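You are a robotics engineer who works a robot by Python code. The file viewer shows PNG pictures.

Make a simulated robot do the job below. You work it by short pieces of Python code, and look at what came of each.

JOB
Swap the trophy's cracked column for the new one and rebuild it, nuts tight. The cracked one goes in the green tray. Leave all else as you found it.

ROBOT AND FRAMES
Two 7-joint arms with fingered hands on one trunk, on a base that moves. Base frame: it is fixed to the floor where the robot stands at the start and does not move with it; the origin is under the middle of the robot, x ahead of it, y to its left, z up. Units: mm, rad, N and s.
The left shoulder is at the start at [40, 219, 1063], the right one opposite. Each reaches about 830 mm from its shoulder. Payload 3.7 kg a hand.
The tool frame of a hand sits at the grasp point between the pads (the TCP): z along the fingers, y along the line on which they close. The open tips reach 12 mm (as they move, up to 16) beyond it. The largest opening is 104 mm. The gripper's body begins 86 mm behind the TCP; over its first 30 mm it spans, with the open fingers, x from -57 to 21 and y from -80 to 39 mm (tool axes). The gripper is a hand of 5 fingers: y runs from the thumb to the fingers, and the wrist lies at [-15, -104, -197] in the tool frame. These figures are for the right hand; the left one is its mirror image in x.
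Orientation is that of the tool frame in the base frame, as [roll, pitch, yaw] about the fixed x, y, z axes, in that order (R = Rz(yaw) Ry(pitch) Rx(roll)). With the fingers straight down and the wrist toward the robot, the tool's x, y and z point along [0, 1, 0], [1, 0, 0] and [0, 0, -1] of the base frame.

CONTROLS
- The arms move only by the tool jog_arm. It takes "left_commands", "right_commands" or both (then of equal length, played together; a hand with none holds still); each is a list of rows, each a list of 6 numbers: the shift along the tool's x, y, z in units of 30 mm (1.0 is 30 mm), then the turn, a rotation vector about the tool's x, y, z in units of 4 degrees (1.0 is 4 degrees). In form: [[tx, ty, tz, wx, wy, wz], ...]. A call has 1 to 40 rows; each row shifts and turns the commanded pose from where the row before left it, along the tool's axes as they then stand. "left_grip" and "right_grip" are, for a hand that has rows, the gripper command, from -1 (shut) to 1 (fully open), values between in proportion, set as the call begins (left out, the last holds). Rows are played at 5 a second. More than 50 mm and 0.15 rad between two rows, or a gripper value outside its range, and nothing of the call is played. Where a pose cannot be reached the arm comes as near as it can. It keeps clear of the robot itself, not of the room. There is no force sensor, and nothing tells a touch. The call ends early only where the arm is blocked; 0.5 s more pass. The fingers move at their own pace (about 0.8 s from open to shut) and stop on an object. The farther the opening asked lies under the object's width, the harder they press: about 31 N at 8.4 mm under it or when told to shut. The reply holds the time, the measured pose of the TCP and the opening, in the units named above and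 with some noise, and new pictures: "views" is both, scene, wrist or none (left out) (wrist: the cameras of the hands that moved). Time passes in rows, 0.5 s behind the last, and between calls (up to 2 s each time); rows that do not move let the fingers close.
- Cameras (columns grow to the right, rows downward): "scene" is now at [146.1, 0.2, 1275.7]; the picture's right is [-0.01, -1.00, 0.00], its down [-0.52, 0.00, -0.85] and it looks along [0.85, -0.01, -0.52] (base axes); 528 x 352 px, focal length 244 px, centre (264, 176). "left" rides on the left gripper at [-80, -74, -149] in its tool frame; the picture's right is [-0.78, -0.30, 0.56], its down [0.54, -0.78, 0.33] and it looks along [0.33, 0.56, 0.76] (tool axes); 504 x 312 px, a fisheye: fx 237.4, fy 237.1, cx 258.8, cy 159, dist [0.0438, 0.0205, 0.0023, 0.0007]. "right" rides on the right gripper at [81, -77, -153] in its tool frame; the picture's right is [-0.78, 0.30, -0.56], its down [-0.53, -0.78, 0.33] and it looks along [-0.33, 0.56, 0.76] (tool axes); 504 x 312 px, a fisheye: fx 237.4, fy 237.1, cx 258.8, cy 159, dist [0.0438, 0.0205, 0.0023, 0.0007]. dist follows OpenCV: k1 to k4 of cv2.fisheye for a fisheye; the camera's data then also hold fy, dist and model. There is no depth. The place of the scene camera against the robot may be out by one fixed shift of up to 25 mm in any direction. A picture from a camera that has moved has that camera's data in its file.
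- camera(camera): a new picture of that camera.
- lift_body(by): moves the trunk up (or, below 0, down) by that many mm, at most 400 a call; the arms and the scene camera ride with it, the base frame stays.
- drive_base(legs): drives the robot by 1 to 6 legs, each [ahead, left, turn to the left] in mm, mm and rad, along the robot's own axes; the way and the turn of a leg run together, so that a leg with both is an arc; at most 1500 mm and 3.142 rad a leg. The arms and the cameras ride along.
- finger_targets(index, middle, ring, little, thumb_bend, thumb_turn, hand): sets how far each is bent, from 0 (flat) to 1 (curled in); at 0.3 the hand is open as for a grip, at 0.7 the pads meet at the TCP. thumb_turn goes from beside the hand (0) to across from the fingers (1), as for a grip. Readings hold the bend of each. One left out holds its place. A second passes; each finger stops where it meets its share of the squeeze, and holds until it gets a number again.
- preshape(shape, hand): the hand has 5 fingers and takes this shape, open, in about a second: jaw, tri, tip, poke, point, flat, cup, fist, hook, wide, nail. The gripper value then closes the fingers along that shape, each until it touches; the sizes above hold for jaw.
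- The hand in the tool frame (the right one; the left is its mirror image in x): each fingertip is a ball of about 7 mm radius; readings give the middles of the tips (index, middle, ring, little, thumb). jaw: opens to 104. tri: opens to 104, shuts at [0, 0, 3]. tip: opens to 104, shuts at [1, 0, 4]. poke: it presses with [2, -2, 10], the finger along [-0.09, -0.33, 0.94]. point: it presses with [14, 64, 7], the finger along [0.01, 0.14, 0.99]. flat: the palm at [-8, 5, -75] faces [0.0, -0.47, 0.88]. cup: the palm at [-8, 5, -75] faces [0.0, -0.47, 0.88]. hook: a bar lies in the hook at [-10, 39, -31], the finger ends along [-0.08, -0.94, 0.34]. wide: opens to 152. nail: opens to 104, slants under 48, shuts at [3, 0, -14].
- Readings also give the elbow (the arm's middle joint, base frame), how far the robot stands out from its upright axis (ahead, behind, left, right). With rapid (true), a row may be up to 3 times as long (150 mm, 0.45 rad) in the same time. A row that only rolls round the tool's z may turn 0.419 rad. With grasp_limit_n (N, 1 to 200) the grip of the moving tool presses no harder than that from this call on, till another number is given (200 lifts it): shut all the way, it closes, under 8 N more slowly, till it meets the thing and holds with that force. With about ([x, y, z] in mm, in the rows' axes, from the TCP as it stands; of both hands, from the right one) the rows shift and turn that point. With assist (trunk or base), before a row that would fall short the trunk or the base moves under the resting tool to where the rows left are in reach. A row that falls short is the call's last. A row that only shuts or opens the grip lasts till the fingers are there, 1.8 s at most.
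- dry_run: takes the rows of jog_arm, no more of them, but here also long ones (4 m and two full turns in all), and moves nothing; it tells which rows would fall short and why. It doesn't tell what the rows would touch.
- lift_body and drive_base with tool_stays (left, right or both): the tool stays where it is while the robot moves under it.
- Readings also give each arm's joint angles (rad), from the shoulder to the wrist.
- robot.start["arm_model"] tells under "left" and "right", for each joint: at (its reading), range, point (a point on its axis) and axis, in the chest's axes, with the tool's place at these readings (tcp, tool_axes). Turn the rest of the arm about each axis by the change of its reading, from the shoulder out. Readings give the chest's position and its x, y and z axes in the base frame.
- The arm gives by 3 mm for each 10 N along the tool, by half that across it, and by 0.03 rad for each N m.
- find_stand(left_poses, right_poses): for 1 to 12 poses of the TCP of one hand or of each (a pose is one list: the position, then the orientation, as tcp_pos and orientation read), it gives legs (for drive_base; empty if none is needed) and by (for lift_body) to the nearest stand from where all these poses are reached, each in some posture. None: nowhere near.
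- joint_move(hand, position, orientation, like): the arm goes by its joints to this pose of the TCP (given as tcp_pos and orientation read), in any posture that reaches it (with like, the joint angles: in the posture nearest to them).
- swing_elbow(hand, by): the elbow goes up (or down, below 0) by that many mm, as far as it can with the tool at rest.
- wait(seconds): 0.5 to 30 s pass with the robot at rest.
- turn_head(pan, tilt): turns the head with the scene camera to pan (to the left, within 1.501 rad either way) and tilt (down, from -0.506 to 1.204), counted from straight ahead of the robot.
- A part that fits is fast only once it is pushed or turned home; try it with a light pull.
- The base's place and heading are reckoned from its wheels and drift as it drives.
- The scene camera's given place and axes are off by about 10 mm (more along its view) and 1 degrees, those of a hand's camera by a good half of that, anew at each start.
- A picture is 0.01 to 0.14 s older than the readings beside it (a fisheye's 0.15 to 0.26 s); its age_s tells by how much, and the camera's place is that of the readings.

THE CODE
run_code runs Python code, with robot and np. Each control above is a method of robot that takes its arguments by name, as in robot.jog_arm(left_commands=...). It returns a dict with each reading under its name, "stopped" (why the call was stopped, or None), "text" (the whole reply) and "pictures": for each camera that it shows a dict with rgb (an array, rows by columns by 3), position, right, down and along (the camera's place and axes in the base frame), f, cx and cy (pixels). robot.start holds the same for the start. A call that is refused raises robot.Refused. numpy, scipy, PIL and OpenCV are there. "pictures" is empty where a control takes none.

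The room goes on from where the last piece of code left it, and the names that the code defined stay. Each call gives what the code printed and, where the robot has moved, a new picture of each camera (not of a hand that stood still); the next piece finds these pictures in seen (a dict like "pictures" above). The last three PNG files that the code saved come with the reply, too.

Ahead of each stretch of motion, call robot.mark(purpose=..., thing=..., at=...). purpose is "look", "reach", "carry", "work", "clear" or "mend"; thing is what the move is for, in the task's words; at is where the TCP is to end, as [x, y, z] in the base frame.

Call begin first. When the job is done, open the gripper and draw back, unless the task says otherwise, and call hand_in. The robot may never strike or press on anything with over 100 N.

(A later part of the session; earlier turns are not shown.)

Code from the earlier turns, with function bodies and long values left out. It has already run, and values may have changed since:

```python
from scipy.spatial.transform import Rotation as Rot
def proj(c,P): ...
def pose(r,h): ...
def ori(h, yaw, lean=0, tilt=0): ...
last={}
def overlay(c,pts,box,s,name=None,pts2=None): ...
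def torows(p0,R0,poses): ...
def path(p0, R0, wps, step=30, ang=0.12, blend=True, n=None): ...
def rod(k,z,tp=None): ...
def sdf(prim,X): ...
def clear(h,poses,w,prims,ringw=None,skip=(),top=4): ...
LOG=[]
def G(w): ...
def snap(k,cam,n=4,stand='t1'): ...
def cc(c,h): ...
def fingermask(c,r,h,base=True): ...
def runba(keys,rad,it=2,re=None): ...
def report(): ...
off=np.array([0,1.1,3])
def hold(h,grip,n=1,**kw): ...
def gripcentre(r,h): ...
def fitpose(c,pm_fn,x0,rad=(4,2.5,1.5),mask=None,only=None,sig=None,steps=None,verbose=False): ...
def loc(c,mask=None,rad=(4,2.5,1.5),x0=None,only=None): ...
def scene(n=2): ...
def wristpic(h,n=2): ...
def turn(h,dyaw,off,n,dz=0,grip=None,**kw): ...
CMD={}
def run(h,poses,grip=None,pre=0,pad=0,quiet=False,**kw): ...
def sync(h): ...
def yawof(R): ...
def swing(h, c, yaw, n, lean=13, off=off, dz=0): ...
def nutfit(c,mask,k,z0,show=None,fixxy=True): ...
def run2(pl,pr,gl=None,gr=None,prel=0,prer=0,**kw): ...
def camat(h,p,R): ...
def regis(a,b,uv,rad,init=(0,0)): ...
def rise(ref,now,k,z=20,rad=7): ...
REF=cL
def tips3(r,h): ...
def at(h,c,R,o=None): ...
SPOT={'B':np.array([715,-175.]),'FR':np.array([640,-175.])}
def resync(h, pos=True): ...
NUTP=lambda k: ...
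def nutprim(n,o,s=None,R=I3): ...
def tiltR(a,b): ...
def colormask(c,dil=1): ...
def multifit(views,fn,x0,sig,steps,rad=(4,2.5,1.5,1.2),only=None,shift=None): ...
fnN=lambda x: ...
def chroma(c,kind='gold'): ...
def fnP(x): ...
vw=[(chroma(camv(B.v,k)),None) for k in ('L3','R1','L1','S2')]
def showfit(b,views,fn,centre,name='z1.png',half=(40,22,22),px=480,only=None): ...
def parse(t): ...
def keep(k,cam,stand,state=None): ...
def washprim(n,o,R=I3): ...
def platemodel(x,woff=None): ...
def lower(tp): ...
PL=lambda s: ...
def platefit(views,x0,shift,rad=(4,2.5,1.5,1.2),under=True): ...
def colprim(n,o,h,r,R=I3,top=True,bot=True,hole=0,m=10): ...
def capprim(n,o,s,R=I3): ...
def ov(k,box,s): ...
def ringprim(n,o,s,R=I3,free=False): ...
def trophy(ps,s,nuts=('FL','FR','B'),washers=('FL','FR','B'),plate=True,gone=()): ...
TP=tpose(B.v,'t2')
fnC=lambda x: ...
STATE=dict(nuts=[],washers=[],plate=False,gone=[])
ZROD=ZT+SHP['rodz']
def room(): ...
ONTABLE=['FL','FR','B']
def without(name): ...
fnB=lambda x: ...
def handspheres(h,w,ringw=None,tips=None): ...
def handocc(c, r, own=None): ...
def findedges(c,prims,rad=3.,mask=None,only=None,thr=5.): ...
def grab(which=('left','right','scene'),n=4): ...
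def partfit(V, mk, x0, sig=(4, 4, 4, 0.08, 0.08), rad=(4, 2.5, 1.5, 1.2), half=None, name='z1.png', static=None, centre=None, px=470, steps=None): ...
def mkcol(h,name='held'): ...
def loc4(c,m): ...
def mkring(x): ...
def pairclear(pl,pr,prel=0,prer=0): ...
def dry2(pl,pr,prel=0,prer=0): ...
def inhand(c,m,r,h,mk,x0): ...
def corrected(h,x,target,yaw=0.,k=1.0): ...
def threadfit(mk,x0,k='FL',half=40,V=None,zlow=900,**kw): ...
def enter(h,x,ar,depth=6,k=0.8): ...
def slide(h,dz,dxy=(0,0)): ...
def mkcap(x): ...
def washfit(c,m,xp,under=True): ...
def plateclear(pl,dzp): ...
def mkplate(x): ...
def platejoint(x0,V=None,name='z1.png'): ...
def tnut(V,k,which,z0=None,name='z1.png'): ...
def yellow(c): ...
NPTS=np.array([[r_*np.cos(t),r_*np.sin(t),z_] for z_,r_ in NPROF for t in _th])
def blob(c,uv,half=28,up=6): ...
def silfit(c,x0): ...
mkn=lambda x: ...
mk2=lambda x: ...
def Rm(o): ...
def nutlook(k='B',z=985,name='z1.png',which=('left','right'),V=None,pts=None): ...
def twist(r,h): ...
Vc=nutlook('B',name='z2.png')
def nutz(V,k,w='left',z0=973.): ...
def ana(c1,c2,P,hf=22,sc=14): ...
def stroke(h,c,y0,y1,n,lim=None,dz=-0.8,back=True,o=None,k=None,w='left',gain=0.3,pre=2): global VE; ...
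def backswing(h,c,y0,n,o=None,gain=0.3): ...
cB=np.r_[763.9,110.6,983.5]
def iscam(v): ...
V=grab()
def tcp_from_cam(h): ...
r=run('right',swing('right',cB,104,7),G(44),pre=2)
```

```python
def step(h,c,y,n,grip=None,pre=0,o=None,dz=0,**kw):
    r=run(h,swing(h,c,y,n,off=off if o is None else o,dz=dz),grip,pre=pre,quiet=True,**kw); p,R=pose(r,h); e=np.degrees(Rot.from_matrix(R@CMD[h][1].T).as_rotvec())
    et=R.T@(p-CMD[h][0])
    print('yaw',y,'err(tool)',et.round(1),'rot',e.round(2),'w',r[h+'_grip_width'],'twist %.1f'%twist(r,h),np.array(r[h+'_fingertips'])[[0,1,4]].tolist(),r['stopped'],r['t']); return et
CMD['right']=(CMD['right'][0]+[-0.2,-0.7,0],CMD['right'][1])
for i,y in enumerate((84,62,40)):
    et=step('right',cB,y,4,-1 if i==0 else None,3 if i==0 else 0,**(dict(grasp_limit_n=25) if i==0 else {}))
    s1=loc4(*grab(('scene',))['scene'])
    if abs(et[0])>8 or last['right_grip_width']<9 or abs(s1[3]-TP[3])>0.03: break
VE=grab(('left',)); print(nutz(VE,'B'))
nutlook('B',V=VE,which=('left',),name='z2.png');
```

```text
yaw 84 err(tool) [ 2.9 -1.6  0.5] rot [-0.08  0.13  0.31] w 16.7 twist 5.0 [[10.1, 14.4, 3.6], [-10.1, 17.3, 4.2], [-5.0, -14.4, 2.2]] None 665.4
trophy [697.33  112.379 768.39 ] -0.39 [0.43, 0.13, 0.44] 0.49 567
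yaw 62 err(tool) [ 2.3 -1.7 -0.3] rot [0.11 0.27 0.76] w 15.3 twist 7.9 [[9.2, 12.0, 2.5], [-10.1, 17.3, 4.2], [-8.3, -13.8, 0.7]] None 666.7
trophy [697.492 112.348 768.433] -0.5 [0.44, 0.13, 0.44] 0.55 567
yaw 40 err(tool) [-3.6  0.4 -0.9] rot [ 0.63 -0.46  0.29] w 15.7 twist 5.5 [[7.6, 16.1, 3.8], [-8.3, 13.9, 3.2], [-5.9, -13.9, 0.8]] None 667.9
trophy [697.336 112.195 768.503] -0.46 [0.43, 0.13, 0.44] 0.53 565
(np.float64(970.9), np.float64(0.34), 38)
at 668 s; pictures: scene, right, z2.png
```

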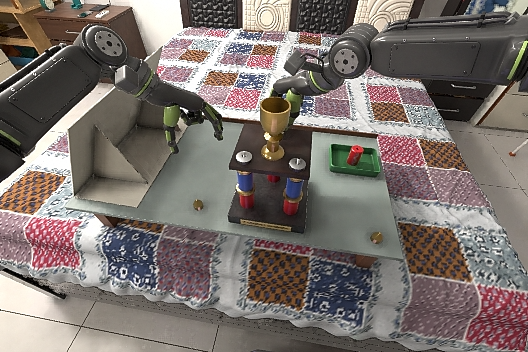

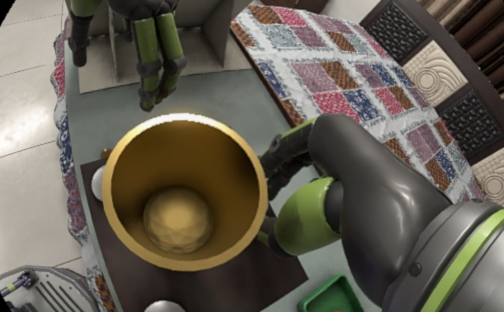

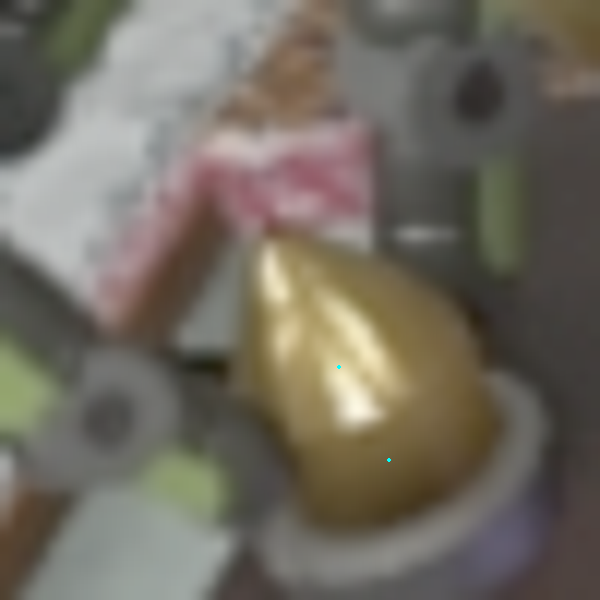

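```python
TPnow=TP.copy(); Snow={k:(list(v) if isinstance(v,list) else v) for k,v in STATE.items()}
try:
    STATE.update(nuts=['FL','FR','B'])
    for nm,c in (('REF',REF),('vw0',vw[0][0])):
        TP[:]=TPnow+[3,-2.5,0,0]
        m=vw[0][1] if nm=='vw0' else None
        TP[:]=loc4(c,m); TP[:]=loc4(c,m); TP[2]=TPnow[2]
        Vo={'left':(c,m)}
        print(nm,TP,[(k,nutz(Vo,k,z0=971)) for k in ('B','FL','FR')])
    nutlook('B',V=Vo,which=('left',),name='z1.png');
finally:
    TP[:]=TPnow; STATE.update(Snow)
for i,t in enumerate(LOG[68:80]):
    print(68+i,[l for l in t.split('\n') if l.startswith(('t:','left_tcp','left_ori','left_fingert'))])
```

```text
trophy [701.2   109.884 768.321] -0.12 [0.11, 0.19, 0.23] 0.65 593
trophy [701.2   109.896 768.32 ] -0.12 [0.11, 0.19, 0.23] 0.65 593
REF [701.2   109.896 768.223  -0.002] [('B', (np.float64(971.41), np.float64(0.34), 54)), ('FL', (np.float64(970.42), np.float64(0.35), 53)), ('FR', (np.float64(970.74), np.float64(0.35), 54))]
trophy [701.734 109.197 767.233] -0.2 [0.13, 0.26, 0.29] 0.88 574
trophy [701.862 109.197 766.896] -0.2 [0.13, 0.25, 0.28] 0.84 563
vw0 [701.862 109.197 768.223  -0.003] [('B', (np.float64(973.22), np.float64(0.36), 51)), ('FL', (np.float64(970.5), np.float64(0.4), 52)), ('FR', (np.float64(971.0), np.float64(0.4), 54))]
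68 ['t: 262.0', 'left_tcp_pos: [667.7, 170.9, 984.9]', 'left_orientation: [-3.137, 0.227, 1.221]', 'left_fingertips: [[-9.3, 28.6, 4.2], [9.7, 29.2, 3.4], [24.1, -7.7, -54.7], [35.1, -8.0, -61.8], [1.0, -30.3, 1.9]]']
69 ['t: 265.5', 'left_tcp_pos: [667.7, 170.8, 984.8]', 'left_orientation: [-3.137, 0.227, 1.224]', 'left_fingertips: [[-9.3, 28.6, 4.2], [9.7, 29.2, 3.4], [24.1, -7.7, -54.7], [35.1, -8.0, -61.8], [1.0, -30.3, 1.9]]']
70 ['t: 267.4', 'left_tcp_pos: [667.8, 170.5, 984.5]', 'left_orientation: [-3.139, 0.227, 1.223]', 'left_fingertips: [[-9.4, 15.3, 3.0], [8.6, 16.2, 3.4], [24.5, -8.0, -62.0], [36.1, -7.9, -66.3], [-0.4, -17.1, 2.6]]']
71 ['t: 270.9', 'left_tcp_pos: [666.5, 168.9, 985.7]', 'left_orientation: [3.136, 0.226, 3.041]', 'left_fingertips: [[-8.1, 16.2, 4.4], [9.3, 14.9, 2.5], [25.7, -3.5, -65.9], [37.2, -6.5, -69.8], [-1.7, -16.2, 2.0]]']
72 ['t: 275.1', 'left_tcp_pos: [666.7, 169.0, 987.6]', 'left_orientation: [-3.139, 0.229, 1.147]', 'left_fingertips: [[-8.2, 27.2, 3.9], [7.6, 27.6, 4.2], [25.1, -8.0, -55.7], [35.9, -8.1, -62.1], [0.4, -28.1, 2.8]]']
73 ['t: 279.7', 'left_tcp_pos: [668.8, 167.0, 987.4]', 'left_orientation: [3.139, 0.225, 3.004]', 'left_fingertips: [[-8.9, 16.2, 3.9], [8.9, 16.8, 4.8], [24.1, -3.1, -66.1], [37.6, -4.7, -70.5], [0.0, -17.8, 2.6]]']
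74 ['t: 283.9', 'left_tcp_pos: [669.3, 167.1, 987.6]', 'left_orientation: [-3.137, 0.228, 1.153]', 'left_fingertips: [[-9.0, 27.4, 3.5], [9.5, 27.1, 4.2], [24.8, -6.5, -56.1], [36.5, -7.6, -62.0], [0.0, -28.2, 3.4]]']
75 ['t: 288.3', 'left_tcp_pos: [669.2, 168.2, 988.2]', 'left_orientation: [3.137, 0.227, 3.004]', 'left_fingertips: [[-9.0, 14.7, 3.7], [7.9, 16.7, 4.0], [25.0, -5.1, -64.6], [37.0, -6.0, -70.2], [-0.9, -16.9, 2.9]]']
76 ['t: 292.8', 'left_tcp_pos: [667.2, 168.2, 989.0]', 'left_orientation: [3.141, 0.226, 1.151]', 'left_fingertips: [[-8.9, 26.7, 4.0], [8.0, 27.9, 3.4], [25.0, -7.1, -56.3], [35.9, -8.0, -61.7], [0.0, -27.7, 3.5]]']
77 ['t: 297.7', 'left_tcp_pos: [670.0, 167.5, 988.2]', 'left_orientation: [3.133, 0.228, 3.007]', 'left_fingertips: [[-8.6, 15.6, 4.3], [10.1, 18.7, 2.9], [25.4, -4.2, -66.1], [37.2, -5.0, -70.7], [0.3, -17.3, 2.9]]']
78 ['t: 302.2', 'left_tcp_pos: [669.8, 166.7, 989.2]', 'left_orientation: [-3.136, 0.225, 1.152]', 'left_fingertips: [[-8.3, 26.7, 3.8], [7.6, 27.1, 3.8], [25.3, -6.4, -56.0], [36.2, -7.8, -61.8], [0.0, -27.8, 3.0]]']
79 ['t: 306.7', 'left_tcp_pos: [669.9, 168.2, 988.9]', 'left_orientation: [3.134, 0.232, 3.003]', 'left_fingertips: [[-9.2, 13.0, 4.9], [9.3, 16.6, 4.6], [25.4, -5.1, -65.5], [36.8, -5.6, -70.4], [-0.8, -18.4, 2.3]]']
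at 668 s; pictures: z1.png
```

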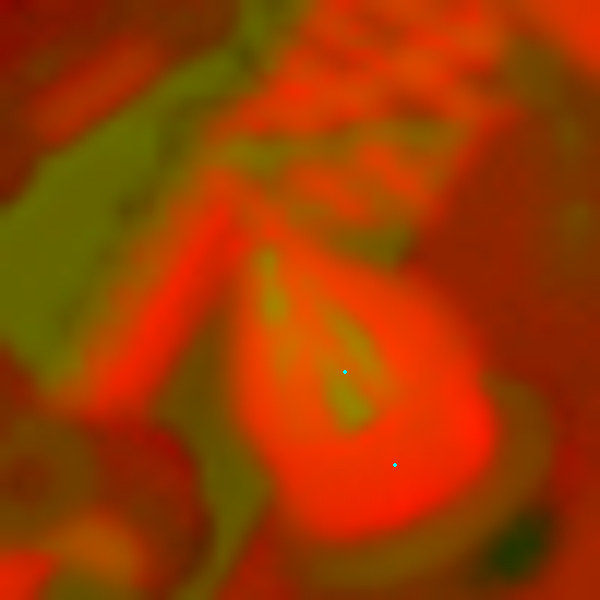

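```python
STATE['nuts']=['B']
cup=[q for q in room() if q[1]=='cup']
for h,k,yaws in (('right','FR',(-70,-55,-40,-25,-10,5,20)),('left','FL',(-24,-10,5,20,35,50,65,76))):
    print(h,k,yaws)
    for lean in (0,4,8,13):
        print('  lean',lean,[clear(h,[at(h,np.r_[rod(k,0)[:2],z],ori(h,y,lean)) for z in (984,995,1006)],22,cup,0)[0][0] for y in yaws])
```

```text
right FR (-70, -55, -40, -25, -10, 5, 20)
  lean 0 [1.5, 10.5, 15.4, 15.9, 10.8, 5.2, -0.3]
  lean 4 [8.4, 17.5, 22.4, 22.9, 16.7, 9.1, 2.2]
  lean 8 [14.7, 24.5, 29.4, 27.7, 20.0, 12.0, 4.7]
  lean 13 [20.1, 29.6, 36.5, 30.3, 23.1, 15.6, 8.0]
left FL (-24, -10, 5, 20, 35, 50, 65, 76)
  lean 0 [-1.3, 3.7, 9.2, 15.2, 15.8, 12.0, 4.0, -3.5]
  lean 4 [1.0, 7.1, 14.8, 21.7, 22.8, 19.0, 11.0, 3.3]
  lean 8 [3.4, 9.9, 17.8, 25.7, 29.8, 26.0, 17.6, 9.7]
  lean 13 [6.5, 13.5, 21.1, 28.4, 35.0, 31.6, 22.8, 15.4]
at 668 s; pictures: none, as the robot has not moved
```

```python
p,R=CMD['right']
Rn=ori('right',10,5)
cT=np.r_[SPOT['FR'],777.2]
g=at('right',cT,Rn); pre=(g[0]+[0,0,48],Rn)
pr=path(p,R,[(p+[0,0,42],R),(p+[-2,-50,50],ori('right',36,13)),(np.array([700,-70,1000.]),ori('right',26,11)),(np.array([642,-160,890.]),ori('right',13,6)),pre],step=36)
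print(len(pr),clear('right',pr,46,room(),0))
print(clear('right',[g],46,room(),0))
t=robot.dry_run(right_commands=torows(p,R,pr+[g])); print(t['text'][:200])
robot.mark(purpose='reach',thing='front right nut on the table',at=[float(v) for v in g[0]])
r=run('right',pr,G(46),pre=2)
V=grab()
for w in ('right','scene'): print(w,SPOT['FR'],*silfit(V[w][0],np.r_[SPOT['FR'],767]))
print(nutz(V,'B',z0=971))
```

```text
15 [(12.4, 'cup', 0, [2.0, -43.0, -58.0]), (13.3, 'nutB', 0, [-9.0, 30.0, 4.0]), (23.2, 'washB', 0, [-9.0, 30.0, 4.0]), (29.0, 'plate', 0, [-9.0, 30.0, 4.0])]
[(0.7, 'table', 0, [-9.0, 30.0, 4.0]), (10.7, 'tnutFR', 0, [9.0, 30.0, 4.0]), (145.0, 'plate', 0, [81.0, -77.0, -153.0]), (156.6, 'capFR', 0, [81.0, -77.0, -153.0])]
every row is in reach
right fingertips at the last pose, as now bent (base frame): [[648.0, -159.0, 778.0], [649.0, -176.0, 777.0], [635.0, -200.0, 844.0], [635.0, -213.0, 847.0], [621.0, -178.0, 779.
right 17 rows -> [ 635.8 -169.4  829.8] err [2.038 0.549 1.611] [0.006 0.209 0.114] w 47.3 t 673.3
right [ 634.8 -169.5] [ 634.356 -168.126   -1.06 ] 0.5058826240383859
scene [ 634.8 -169.5] [ 632.103 -168.612    0.013] 0.12159854269275457
(np.float64(970.96), np.float64(0.33), 56)
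at 673 s; pictures: scene, right
```

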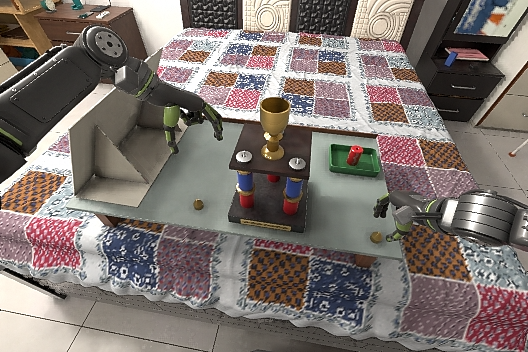

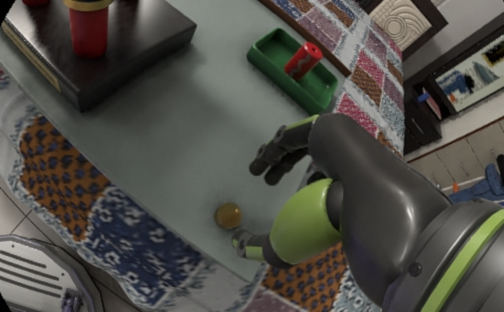

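```python
print(tcp_from_cam('right')[0][0])
CMD['right']=(CMD['right'][0]+[1.2,0.5,1.0],CMD['right'][1])
cT=np.r_[634.6,-168.9,776.0]; g=at('right',cT,Rn)
r=run('right',path(*CMD['right'],[(g[0]+[0,0,22],Rn),g],step=16),G(44))
r=hold('right',-1,grasp_limit_n=7)
print(gripcentre(r,'right'))
c2=grab(('right',))['right'][0]
u,v=proj(c2,cT); overlay(c2,proj(c2,NPTS[:48]+np.r_[cT[:2],766]),(int(u)-45,int(v)-45,int(u)+45,int(v)+45),7,'z1.png');
```

```text
[3.748 1.212 2.93 ]
right 4 rows -> [ 632.6 -168.2  778.1] err [-0.962  1.149 -0.889] [0.026 0.097 0.104] w 44.2 t 674.5
right grip -> 18.5 [ 632.5 -168.4  778.1] [[9.2, 13.7, 4.3], [-7.7, 14.5, 4.1], [-0.4, -20.8, 2.7]] t 676.0
(array([ 630.139, -168.475]), np.float64(11.478812701860644), array([774.576, 773.287, 775.45 ]))
at 676 s; pictures: scene, right, z1.png
```

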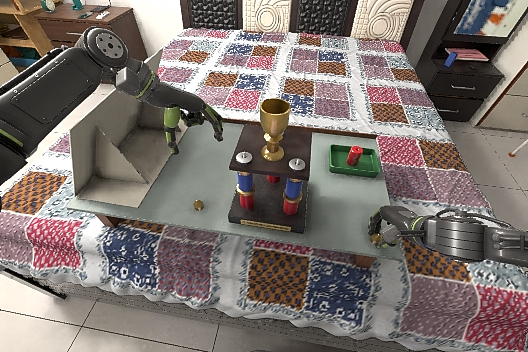

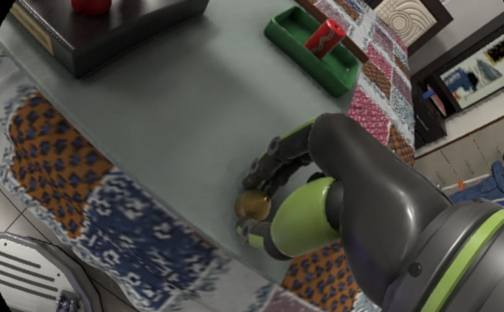

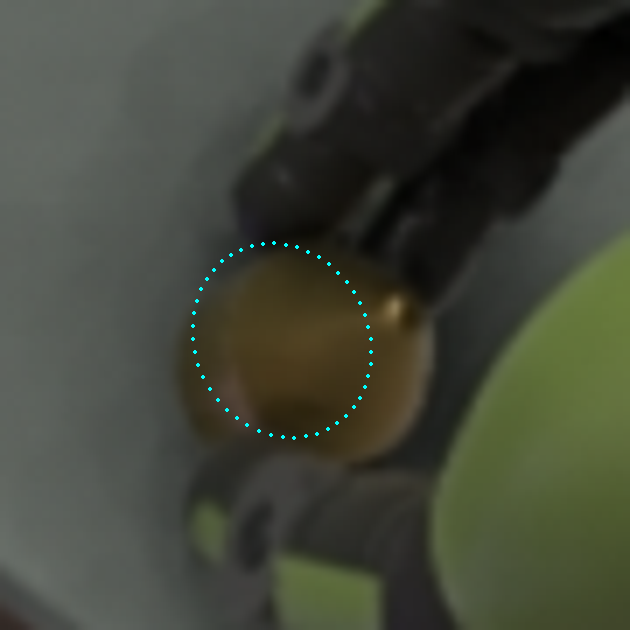

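```python
p,R=CMD['right']
aF=rod('FR',ZROD); print(aF)
R5=ori('right',-5,5); oN=np.array([0.5,-2.4,3.5])
hov=at('right',np.r_[aF[:2],ZROD+9+9],R5,oN)
pr=path(p,R,[(p+[0,0,40],R),(np.array([645,-110,950.]),ori('right',4,5)),(np.array([658,-25,1018.]),ori('right',-2,5)),(hov[0]+[0,-14,10],R5),hov],step=32)
print(len(pr),clear('right',pr,20,room(),0,skip=('tnutFR','table')))
t=robot.dry_run(right_commands=torows(p,R,pr)); print(t['text'][:100])
robot.mark(purpose='carry',thing='front right nut, onto its rod',at=[float(v) for v in hov[0]-[0,0,20]])
r=run('right',pr)
ONTABLE.remove('FR')
print(gripcentre(r,'right'),r['right_fingertips'])
V=nutlook('FR',z=992,name='z2.png',which=('left','right','scene'))
xn,ar=threadfit(mkn,np.r_[aF[:2],ZROD+9,0,0],k='FR',half=35,V=V,zlow=972,px=480)
```

```text
[664.874  54.503 985.328]
14 [(15.4, 'rodFR', 13, [0.0, -17.0, 2.0]), (16.0, 'cup', 13, [10.0, 31.0, -38.0]), (25.3, 'washFR', 13, [-9.0, 17.0, 4.0]), (33.5, 'plate', 13, [-9.0, 17.0, 4.0])]
every row is in reach
right fingertips at the last pose, as now bent (base frame): [[680.0, 61.0, 10
right 14 rows -> [ 666.3   52.5 1006.2] err [-0.895 -0.994 -0.572] [-0.173  0.164 -0.075] w 18.3 t 679.5
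(array([664.104,  50.572]), np.float64(11.15137195046227), array([1002.67 , 1001.894, 1003.321])) [[8.2, 12.7, 4.2], [-9.3, 14.8, 3.5], [-24.3, -4.7, -65.0], [-37.0, -4.5, -70.1], [0.7, -19.9, 3.0]]
part [664.124  51.19  992.978] tilt [1.59, -2.92, -46.88, 2.02] sd [0.29, 0.28, 0.44] [1.4, 1.25, 15.34, 23.73] rms [0.34, 0.67, 0.33, 0.62, 0.29, 0.51]
rod offset [-0.82, 0.04] part-rod [0.07, -3.35, 7.65]
at 680 s; pictures: scene, right, z2.png, z1.png
```

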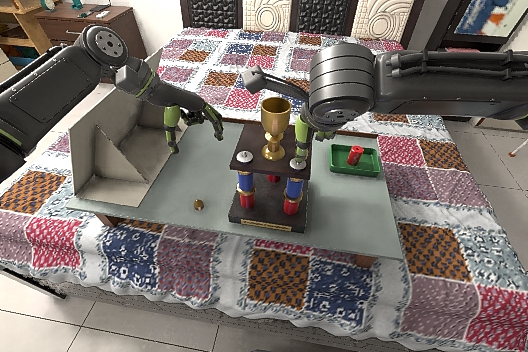

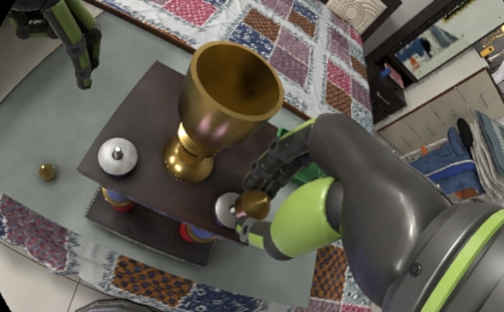

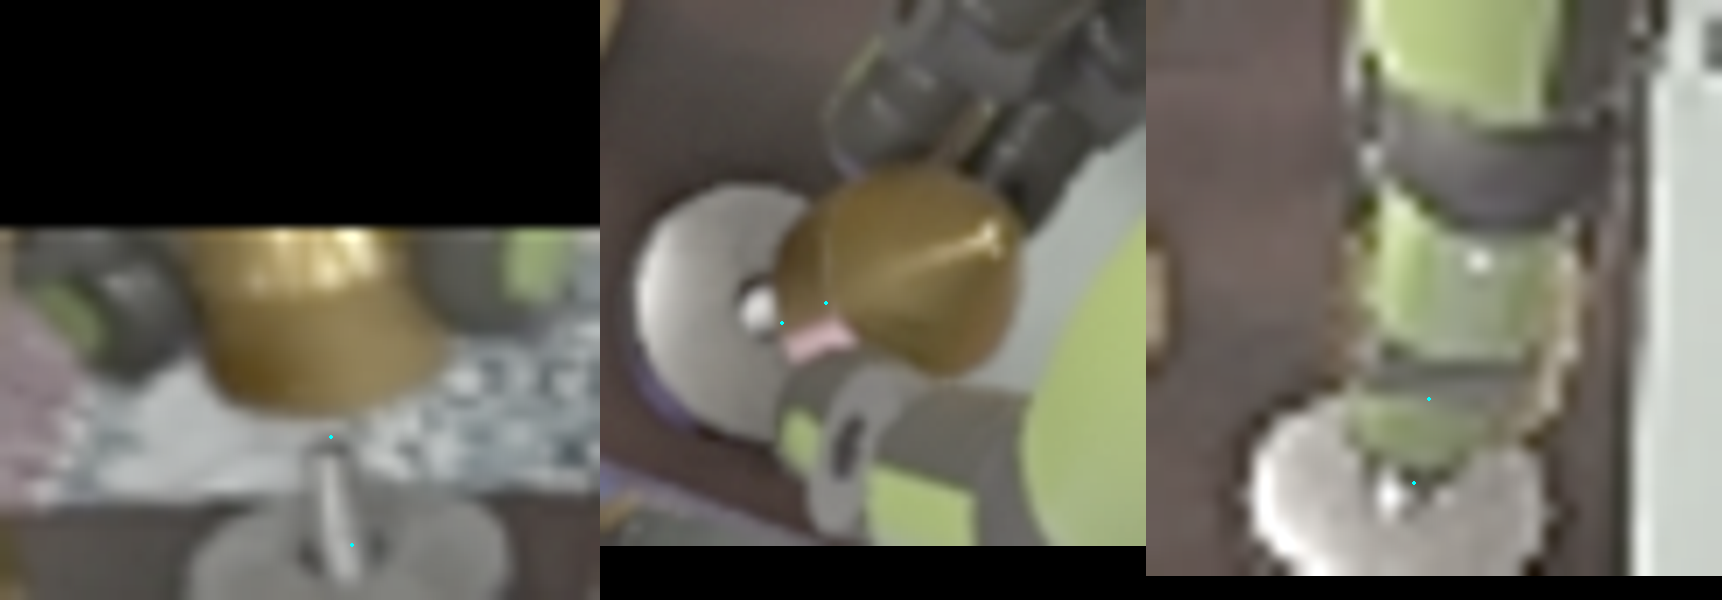

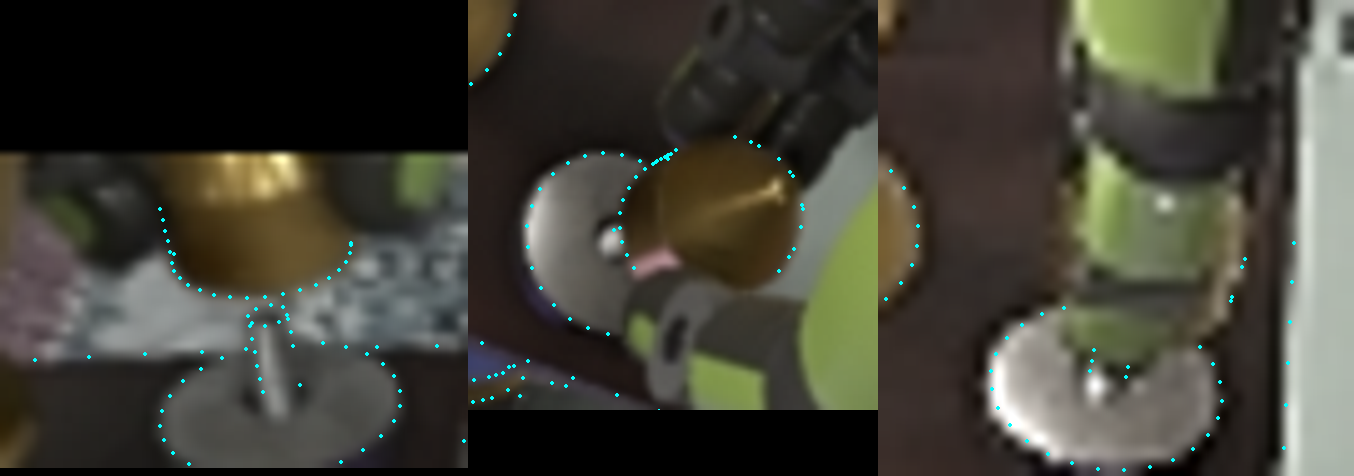

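```python
p,R=CMD['right']; d=np.array([0.3,3.2,0])
r=run('right',[(p+0.7*d+[0,0,-1],R),(p+d+[0,0,-3],R),(p+d+[0,0,-5.5],R),(p+d+[0,0,-9],R),(p+d+[0,0,-13],R)])
print(r['right_fingertips'])
V=nutlook('FR',z=985,name='z2.png',which=('left','right','scene'))
xn,ar=threadfit(mkn,np.r_[aF[:2],ZROD-5,0,0],k='FR',half=35,V=V,zlow=972,px=480)
```

```text
right 5 rows -> [666.3  56.2 997.4] err [-1.195 -0.494  3.628] [-0.012  0.035 -0.027] w 18.0 t 680.8
[[8.2, 12.7, 4.2], [-8.9, 15.1, 4.4], [-25.5, -3.8, -65.3], [-37.0, -4.5, -70.1], [-0.2, -19.4, 3.2]]
part [665.133  56.148 982.302] tilt [-0.08, -0.75, 0.0, 0.0] sd [0.29, 0.28, 0.48] [1.5, 1.38, 40.11, 40.11] rms [0.27, 0.62, 0.37, 0.47, 0.98, 0.52]
rod offset [0.0, 0.0] part-rod [0.26, 1.64, -3.03]
at 681 s; pictures: scene, right, z2.png, z1.png
```

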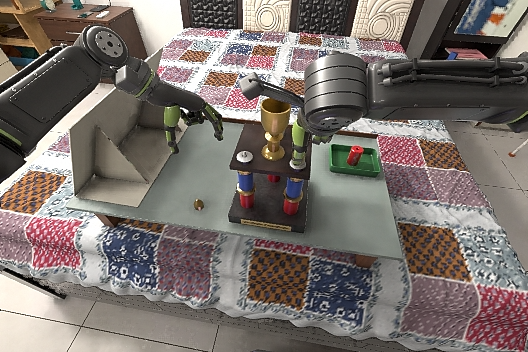

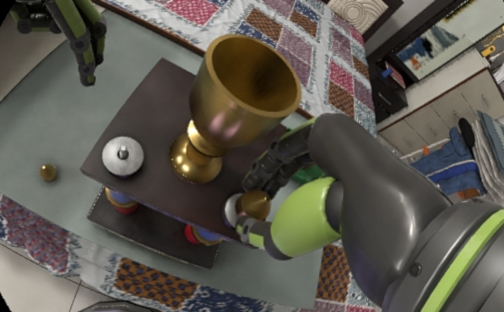

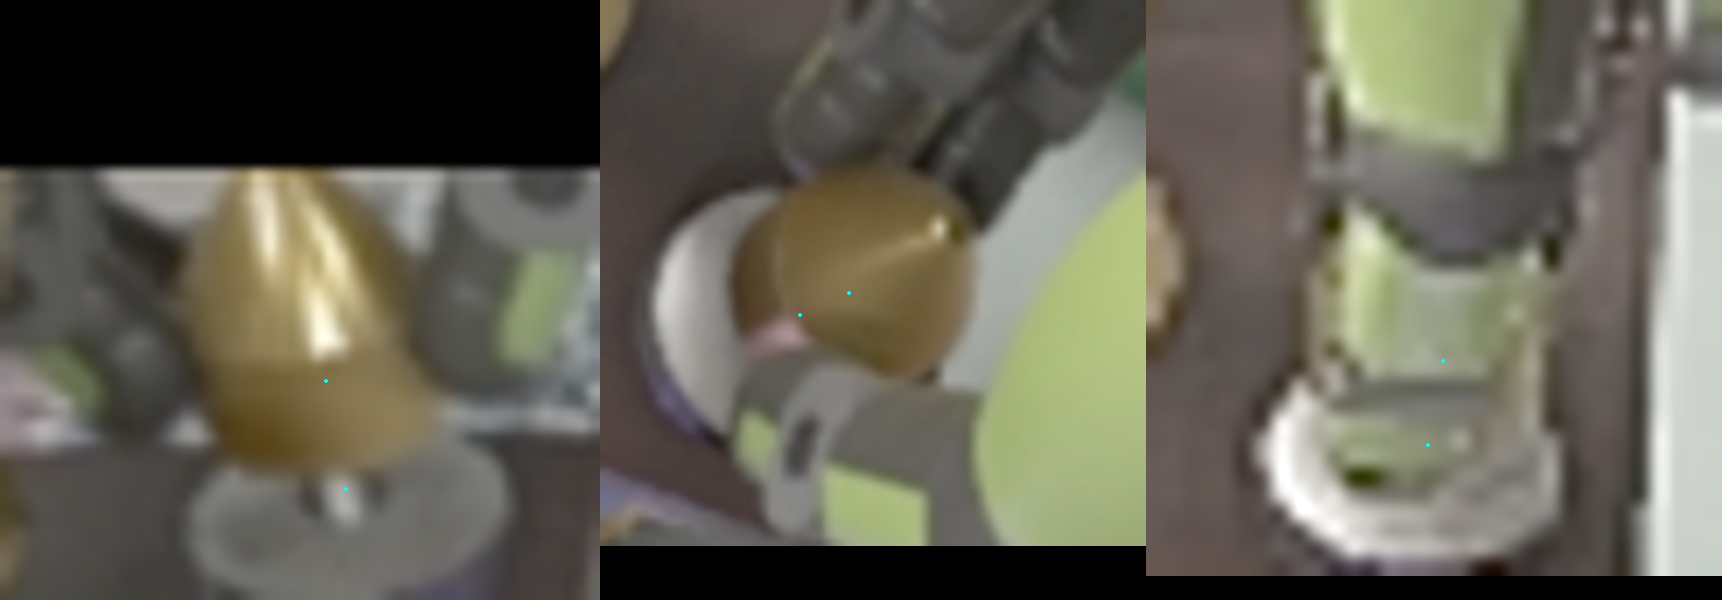

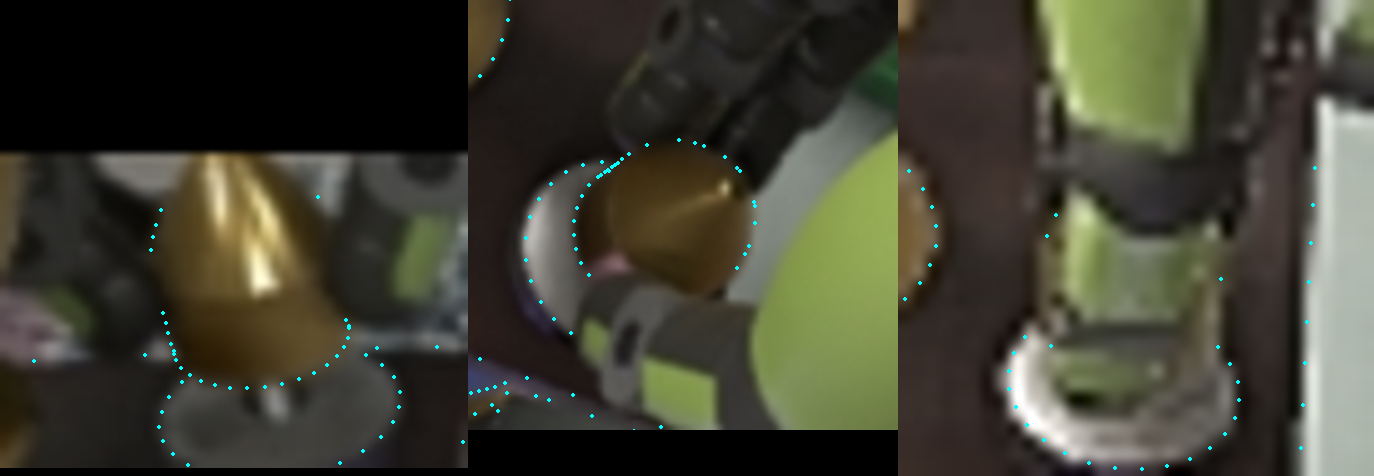

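```python
e=tcp_from_cam('right'); print(e[0][0],e[1][0])
V=grab()
xn,ar=threadfit(mkn,xn,k='FR',half=35,V=V,zlow=972,px=480)
```

```text
[-1.075  1.109  4.506] [ 0.083 -0.116  0.015]
part [665.181  56.069 982.261] tilt [-0.3, -0.87, 0.0, 0.0] sd [0.29, 0.28, 0.48] [1.47, 1.35, 40.11, 40.11] rms [0.29, 0.6, 0.34, 0.48, 0.74, 0.51]
rod offset [0.0, 0.0] part-rod [0.31, 1.57, -3.07]
at 681 s; pictures: z1.png
```

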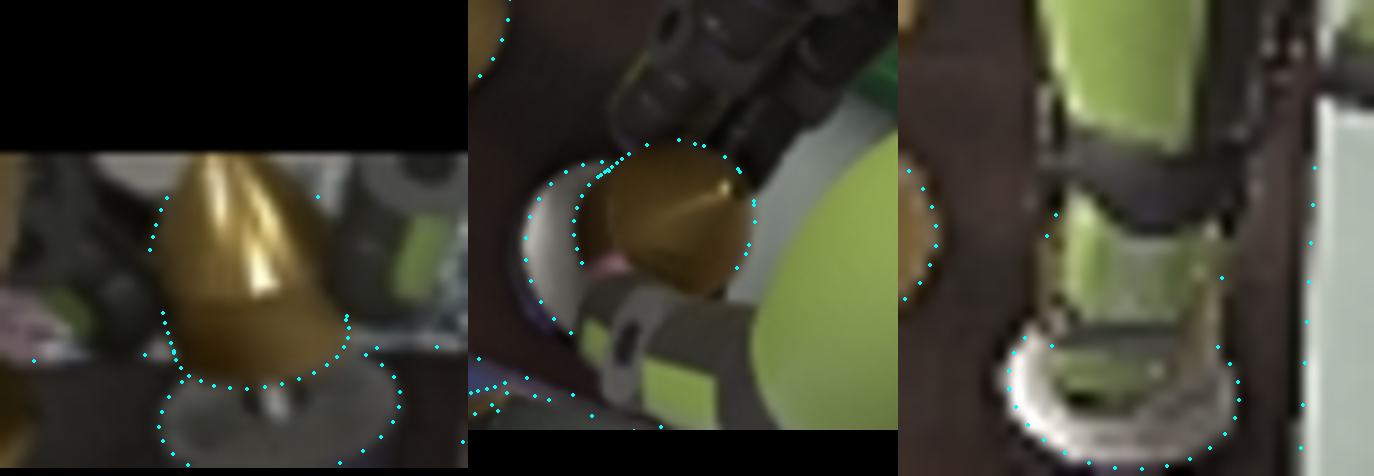

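```python
p,R=CMD['right']; d=np.array([-0.2,-1.6,0])
r=run('right',[(p+0.6*d+[0,0,2],R),(p+d+[0,0,1.5],R),(p+d+[0,0,-1],R)])
print(r['right_fingertips'])
V=grab()
xn,ar=threadfit(mkn,np.r_[aF[:2],ZROD-6,0,0],k='FR',half=35,V=V,zlow=972,px=480)
```

```text
right 3 rows -> [665.1  56.4 992.5] err [-2.195  1.306 -0.272] [-0.121  0.102  0.035] w 18.3 t 681.7
[[8.2, 12.7, 4.2], [-8.9, 15.1, 4.4], [-25.0, -3.7, -65.2], [-37.0, -4.5, -70.1], [-0.2, -19.4, 3.2]]
part [665.4    55.23  978.766] tilt [1.77, -1.43, 0.0, 0.0] sd [0.38, 0.3, 0.5] [1.63, 1.51, 40.11, 40.11] rms [0.44, 0.68, 0.51, 0.49, 0.91, 0.5]
rod offset [0.0, 0.0] part-rod [0.53, 0.73, -6.56]
at 682 s; pictures: scene, right, z1.png
```

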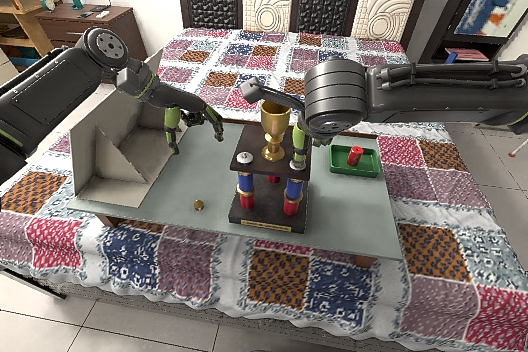

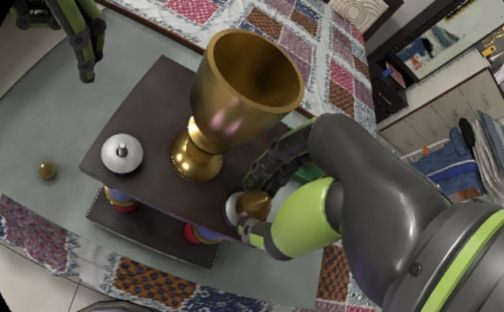

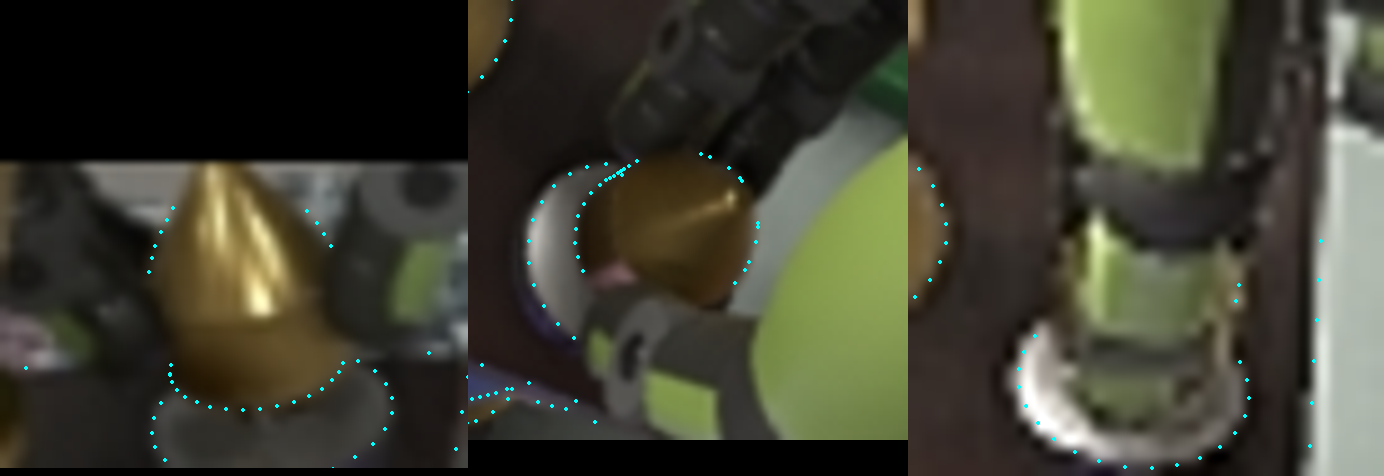

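```python
CMD['right']=(CMD['right'][0]+[-1.4,0.9,0],CMD['right'][1])
p,R=CMD['right']
cF=np.r_[664.9,54.7,984.0]
pd=p+[-0.3,-0.4,-5.3]
o1=R.T@(np.r_[cF[:2],983.]-pd); print(o1)
robot.mark(purpose='work',thing='front right nut: screw it on clockwise',at=[float(v) for v in cF+[0,0,3]])
pl_=[(p+0.5*(pd-p),R),(pd,R)]
sv=CMD['right']; CMD['right']=(pd,R); pl_+=swing('right',np.r_[cF[:2],983.],-64,9,lean=5,off=o1,dz=-0.5); CMD['right']=sv
print(clear('right',pl_,19,room(),0))
r=run('right',pl_)
print(r['right_fingertips'])
VE=grab(('left',)); print(nutz(VE,'FR',z0=974))
nutlook('FR',V=VE,which=('left',),name='z1.png');
pb=swing('right',cF,20,13); print(clear('right',pb,40,room(),0))
backswing('right',cF,20,13)
V=nutlook('FR',name='z2.png',which=('left','right','scene'))
xn,ar=threadfit(mkn,np.r_[aF[:2],974,0,0],k='FR',half=35,V=V,zlow=972,px=480,name='z3.png')
```

```text
[-1.337 -0.615  4.372]
[(5.3, 'washFR', 9, [-9.0, 16.0, 4.0]), (6.2, 'rodFR', 1, [0.0, -16.0, 2.0]), (12.7, 'cup', 10, [9.0, -36.0, -98.0]), (13.7, 'plate', 10, [-9.0, 16.0, 4.0])]
right 11 rows -> [666.2  54.3 987.9] err [ 0.175 -0.265  0.928] [-0.347 -0.408  0.083] w 18.2 t 684.2
[[8.5, 13.9, 4.0], [-9.4, 16.5, 3.6], [-25.0, -3.7, -65.2], [-37.0, -4.5, -70.1], [0.2, -18.8, 2.4]]
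(np.float64(974.05), np.float64(0.43), 31)
[(7.9, 'washFR', 10, [-9.0, 27.0, 4.0]), (10.3, 'cup', 12, [10.0, 37.0, -38.0]), (12.3, 'plate', 8, [-9.0, 27.0, 4.0]), (16.9, 'rodFR', 1, [0.0, -27.0, 2.0])]
    back err [-0.4  0.3 -2. ] [-0.14  0.22  0.01]
part [665.04   54.453 973.676] tilt [2.58, -1.25, 0.0, 0.0] sd [0.24, 0.2, 0.31] [1.01, 0.97, 40.11, 40.11] rms [0.42, 0.66, 0.26, 0.65, 0.44, 0.51]
rod offset [0.0, 0.0] part-rod [0.17, -0.05, -11.65]
at 688 s; pictures: scene, right, z1.png, z2.png, z3.png
```

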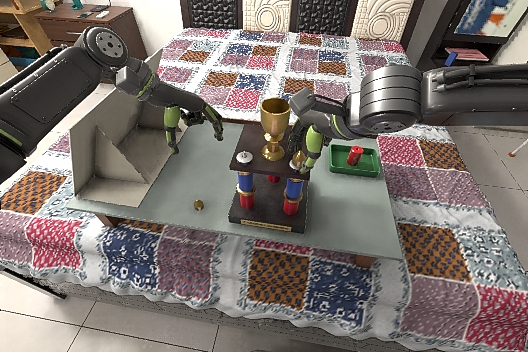

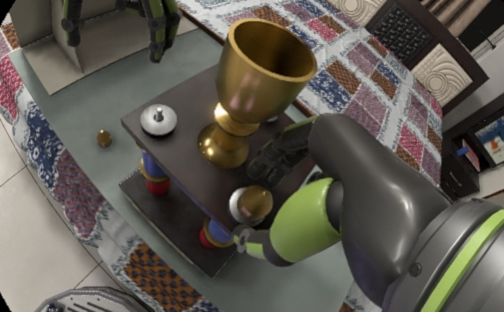

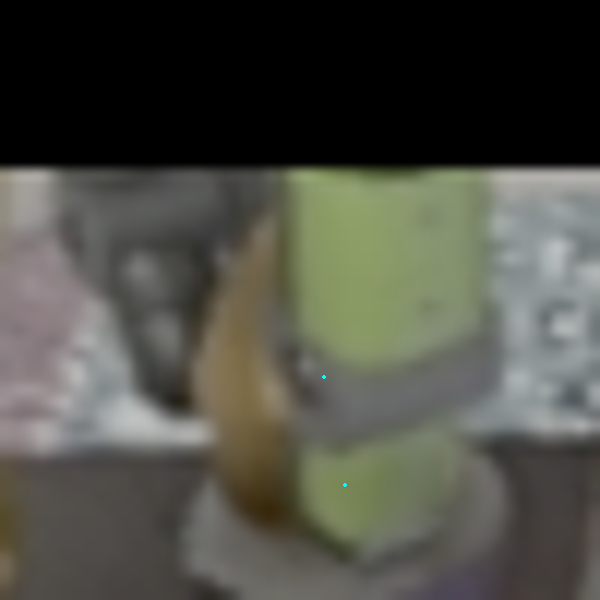

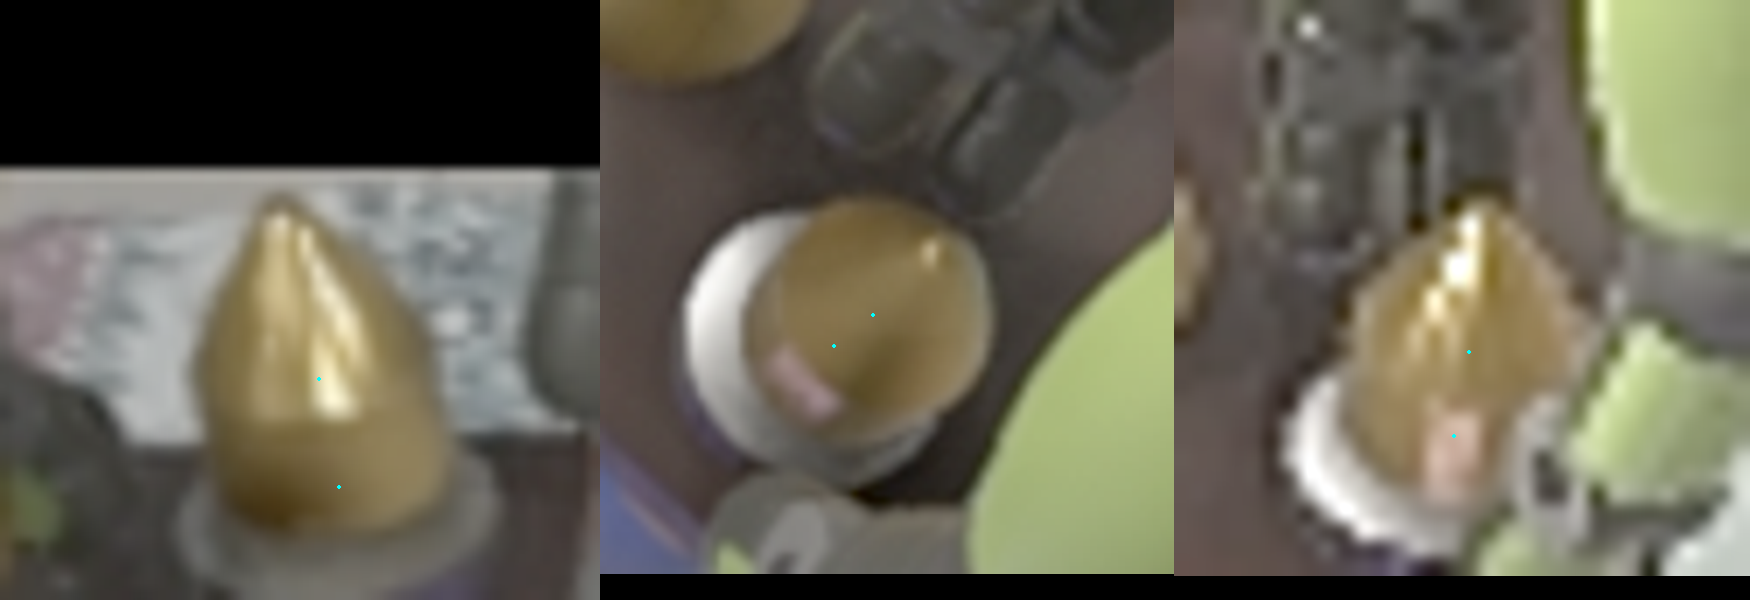

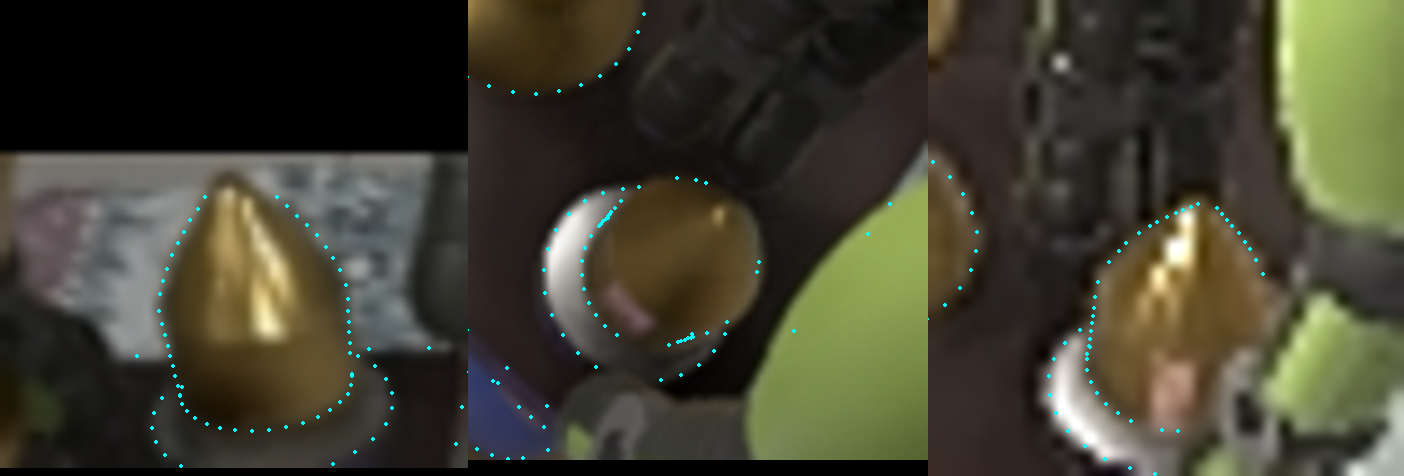

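```python
print(nutz(V,'FR',z0=974))
cF=np.r_[664.9,54.6,984.3]
for i in range(6):
    tw=stroke('right',cF,20,-70,13,lim=18 if i==0 else None,dz=-0.7)
    VE=grab(('left',)); print('      z',nutz(VE,'FR',z0=973))
loc4(*grab(('scene',))['scene'])
```

```text
(np.float64(974.06), np.float64(0.38), 51)
end err [ 0.5 -1.5 -0.7] rot [-0.54 -0.08  0.04] w 17.9 twist -1.9 [[8.0, 15.2, 4.2], [-10.4, 16.4, 3.3], [0.7, -17.0, 1.5]] None 692.3 
    back err [ 0.5 -1.  -0.3] [-0.05 -0.17 -0.08]
      z (np.float64(973.83), np.float64(0.37), 50)
end err [ 1.1  0.2 -0.3] rot [-0.37 -0.39  0.06] w 19.2 twist 0.1 [[8.6, 16.2, 3.8], [-9.5, 16.4, 3.8], [-0.6, -16.5, 1.6]] None 701.6 
    back err [ 0.7 -1.  -1.7] [ 0.13 -0.34  0.09]
      z (np.float64(973.4), np.float64(0.37), 54)
end err [ 1.   0.2 -0.8] rot [-0.49 -0.55 -0.16] w 18.3 twist -0.2 [[7.3, 16.3, 3.8], [-8.7, 16.8, 3.7], [-0.5, -16.3, 2.4]] None 709.5 
    back err [ 0.5  2.3 -0.2] [-0.22 -0.05 -0.04]
      z (np.float64(973.16), np.float64(0.37), 53)
end err [0.7 0.4 0.9] rot [-0.27 -0.35 -0.03] w 18.4 twist -1.5 [[7.8, 14.8, 2.3], [-8.5, 17.1, 4.8], [1.1, -16.7, 2.5]] None 717.6 
    back err [-0.5  0.3 -0.2] [-0.14 -0.09 -0.29]
      z (np.float64(972.97), np.float64(0.37), 54)
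end err [ 0.3  1.1 -0.5] rot [-0.36 -0.26 -0.22] w 18.0 twist 0.8 [[9.1, 14.9, 4.1], [-9.1, 16.5, 3.8], [-0.8, -16.0, 2.1]] None 726.3 
    back err [ 1.   1.2 -1.3] [-0.19  0.03 -0.2 ]
      z (np.float64(972.43), np.float64(0.36), 53)
end err [0.5 0.6 0.1] rot [-0.06 -0.58 -0.24] w 20.0 twist -1.8 [[9.1, 16.0, 4.4], [-10.8, 17.1, 3.5], [0.9, -15.6, 1.8]] None 734.3 
    back err [-0.8 -0.2 -1.4] [-0.11 -0.01 -0.16]
      z (np.float64(972.29), np.float64(0.36), 54)
trophy [696.576 111.95  769.171] -0.32 [0.49, 0.16, 0.53] 0.58 504
at 738 s; pictures: scene
```

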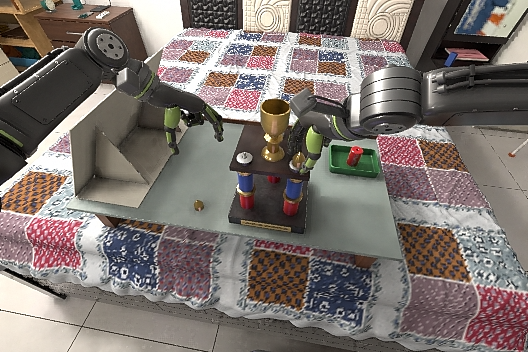

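```python
cF=np.r_[664.9,54.6,983.6]
for i in range(7):
    tw=stroke('right',cF,20,-70,13,lim=20 if i==0 else None,dz=-0.4)
    VE=grab(('left',)); print('      z',nutz(VE,'FR',z0=971.5))
    if tw>3.2: print('resists'); break
loc4(*grab(('scene',))['scene'])
nutlook('FR',V=VE,which=('left',),name='z1.png');
```

```text
end err [-0.8  0.7  1.3] rot [-0.24 -0.09 -0.29] w 19.2 twist -0.4 [[9.3, 14.7, 4.6], [-9.0, 18.4, 3.1], [0.6, -15.2, 1.9]] None 742.6 
    back err [0.2 1.4 0.9] [-0.2  -0.11  0.11]
      z (np.float64(972.23), np.float64(0.36), 54)
end err [ 1.  -0.1  0.4] rot [-0.36 -0.57 -0.24] w 17.8 twist -0.2 [[9.2, 13.6, 4.3], [-8.3, 16.8, 4.3], [0.6, -16.7, 1.8]] None 750.6 
    back err [-0.5  1.2  1. ] [-0.11 -0.01 -0.27]
      z (np.float64(972.0), np.float64(0.36), 55)
end err [ 0.4 -0.2  1.2] rot [-0.16 -0.31 -0.35] w 15.4 twist -0.8 [[8.1, 14.8, 4.6], [-9.2, 17.4, 3.5], [0.3, -15.9, 2.5]] None 758.6 
    back err [-1.6  0.7  1.1] [-0.02 -0.1  -0.3 ]
      z (np.float64(971.62), np.float64(0.36), 56)
end err [ 1.3  1.4 -0.7] rot [-0.08 -0.04 -0.2 ] w 18.1 twist -1.3 [[9.3, 14.7, 4.2], [-8.5, 18.1, 4.2], [1.7, -14.9, 2.0]] None 767.2 
    back err [0.7 0.3 0.2] [-0.06  0.01  0.13]
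      z (np.float64(971.57), np.float64(0.36), 57)
end err [ 0.1 -0.2 -0.2] rot [-0.34 -0.31 -0.22] w 19.7 twist -0.7 [[9.1, 15.5, 3.4], [-8.9, 16.9, 3.2], [0.8, -15.7, 1.8]] None 775.3 
    back err [-0.3  0.6  0.4] [ 0.14  0.14 -0.37]
      z (np.float64(971.29), np.float64(0.36), 55)
end err [ 0.9  0.1 -0.2] rot [ 0.05 -0.23  0.05] w 15.6 twist 1.4 [[10.0, 14.5, 4.3], [-10.0, 16.7, 3.7], [-1.4, -15.9, 3.2]] None 783.5 
    back err [ 0.6 -0.2  0.5] [ 0.04 -0.08 -0.13]
      z (np.float64(971.15), np.float64(0.35), 52)
end err [ 4.  -3.3  0.2] rot [-0.02 -0.87 -0.25] w 14.7 twist -12.0 [[7.8, 8.6, 2.0], [-8.1, 14.3, 3.0], [11.8, -1.2, -2.7]] None 791.9 
    back err [0.1 0.9 0.5] [-0.03 -0.23 -0.27]
      z (np.float64(971.33), np.float64(0.36), 53)
trophy [694.929 111.54  769.118] -1.15 [0.49, 0.16, 0.54] 0.54 504
at 796 s; pictures: scene, z1.png
```

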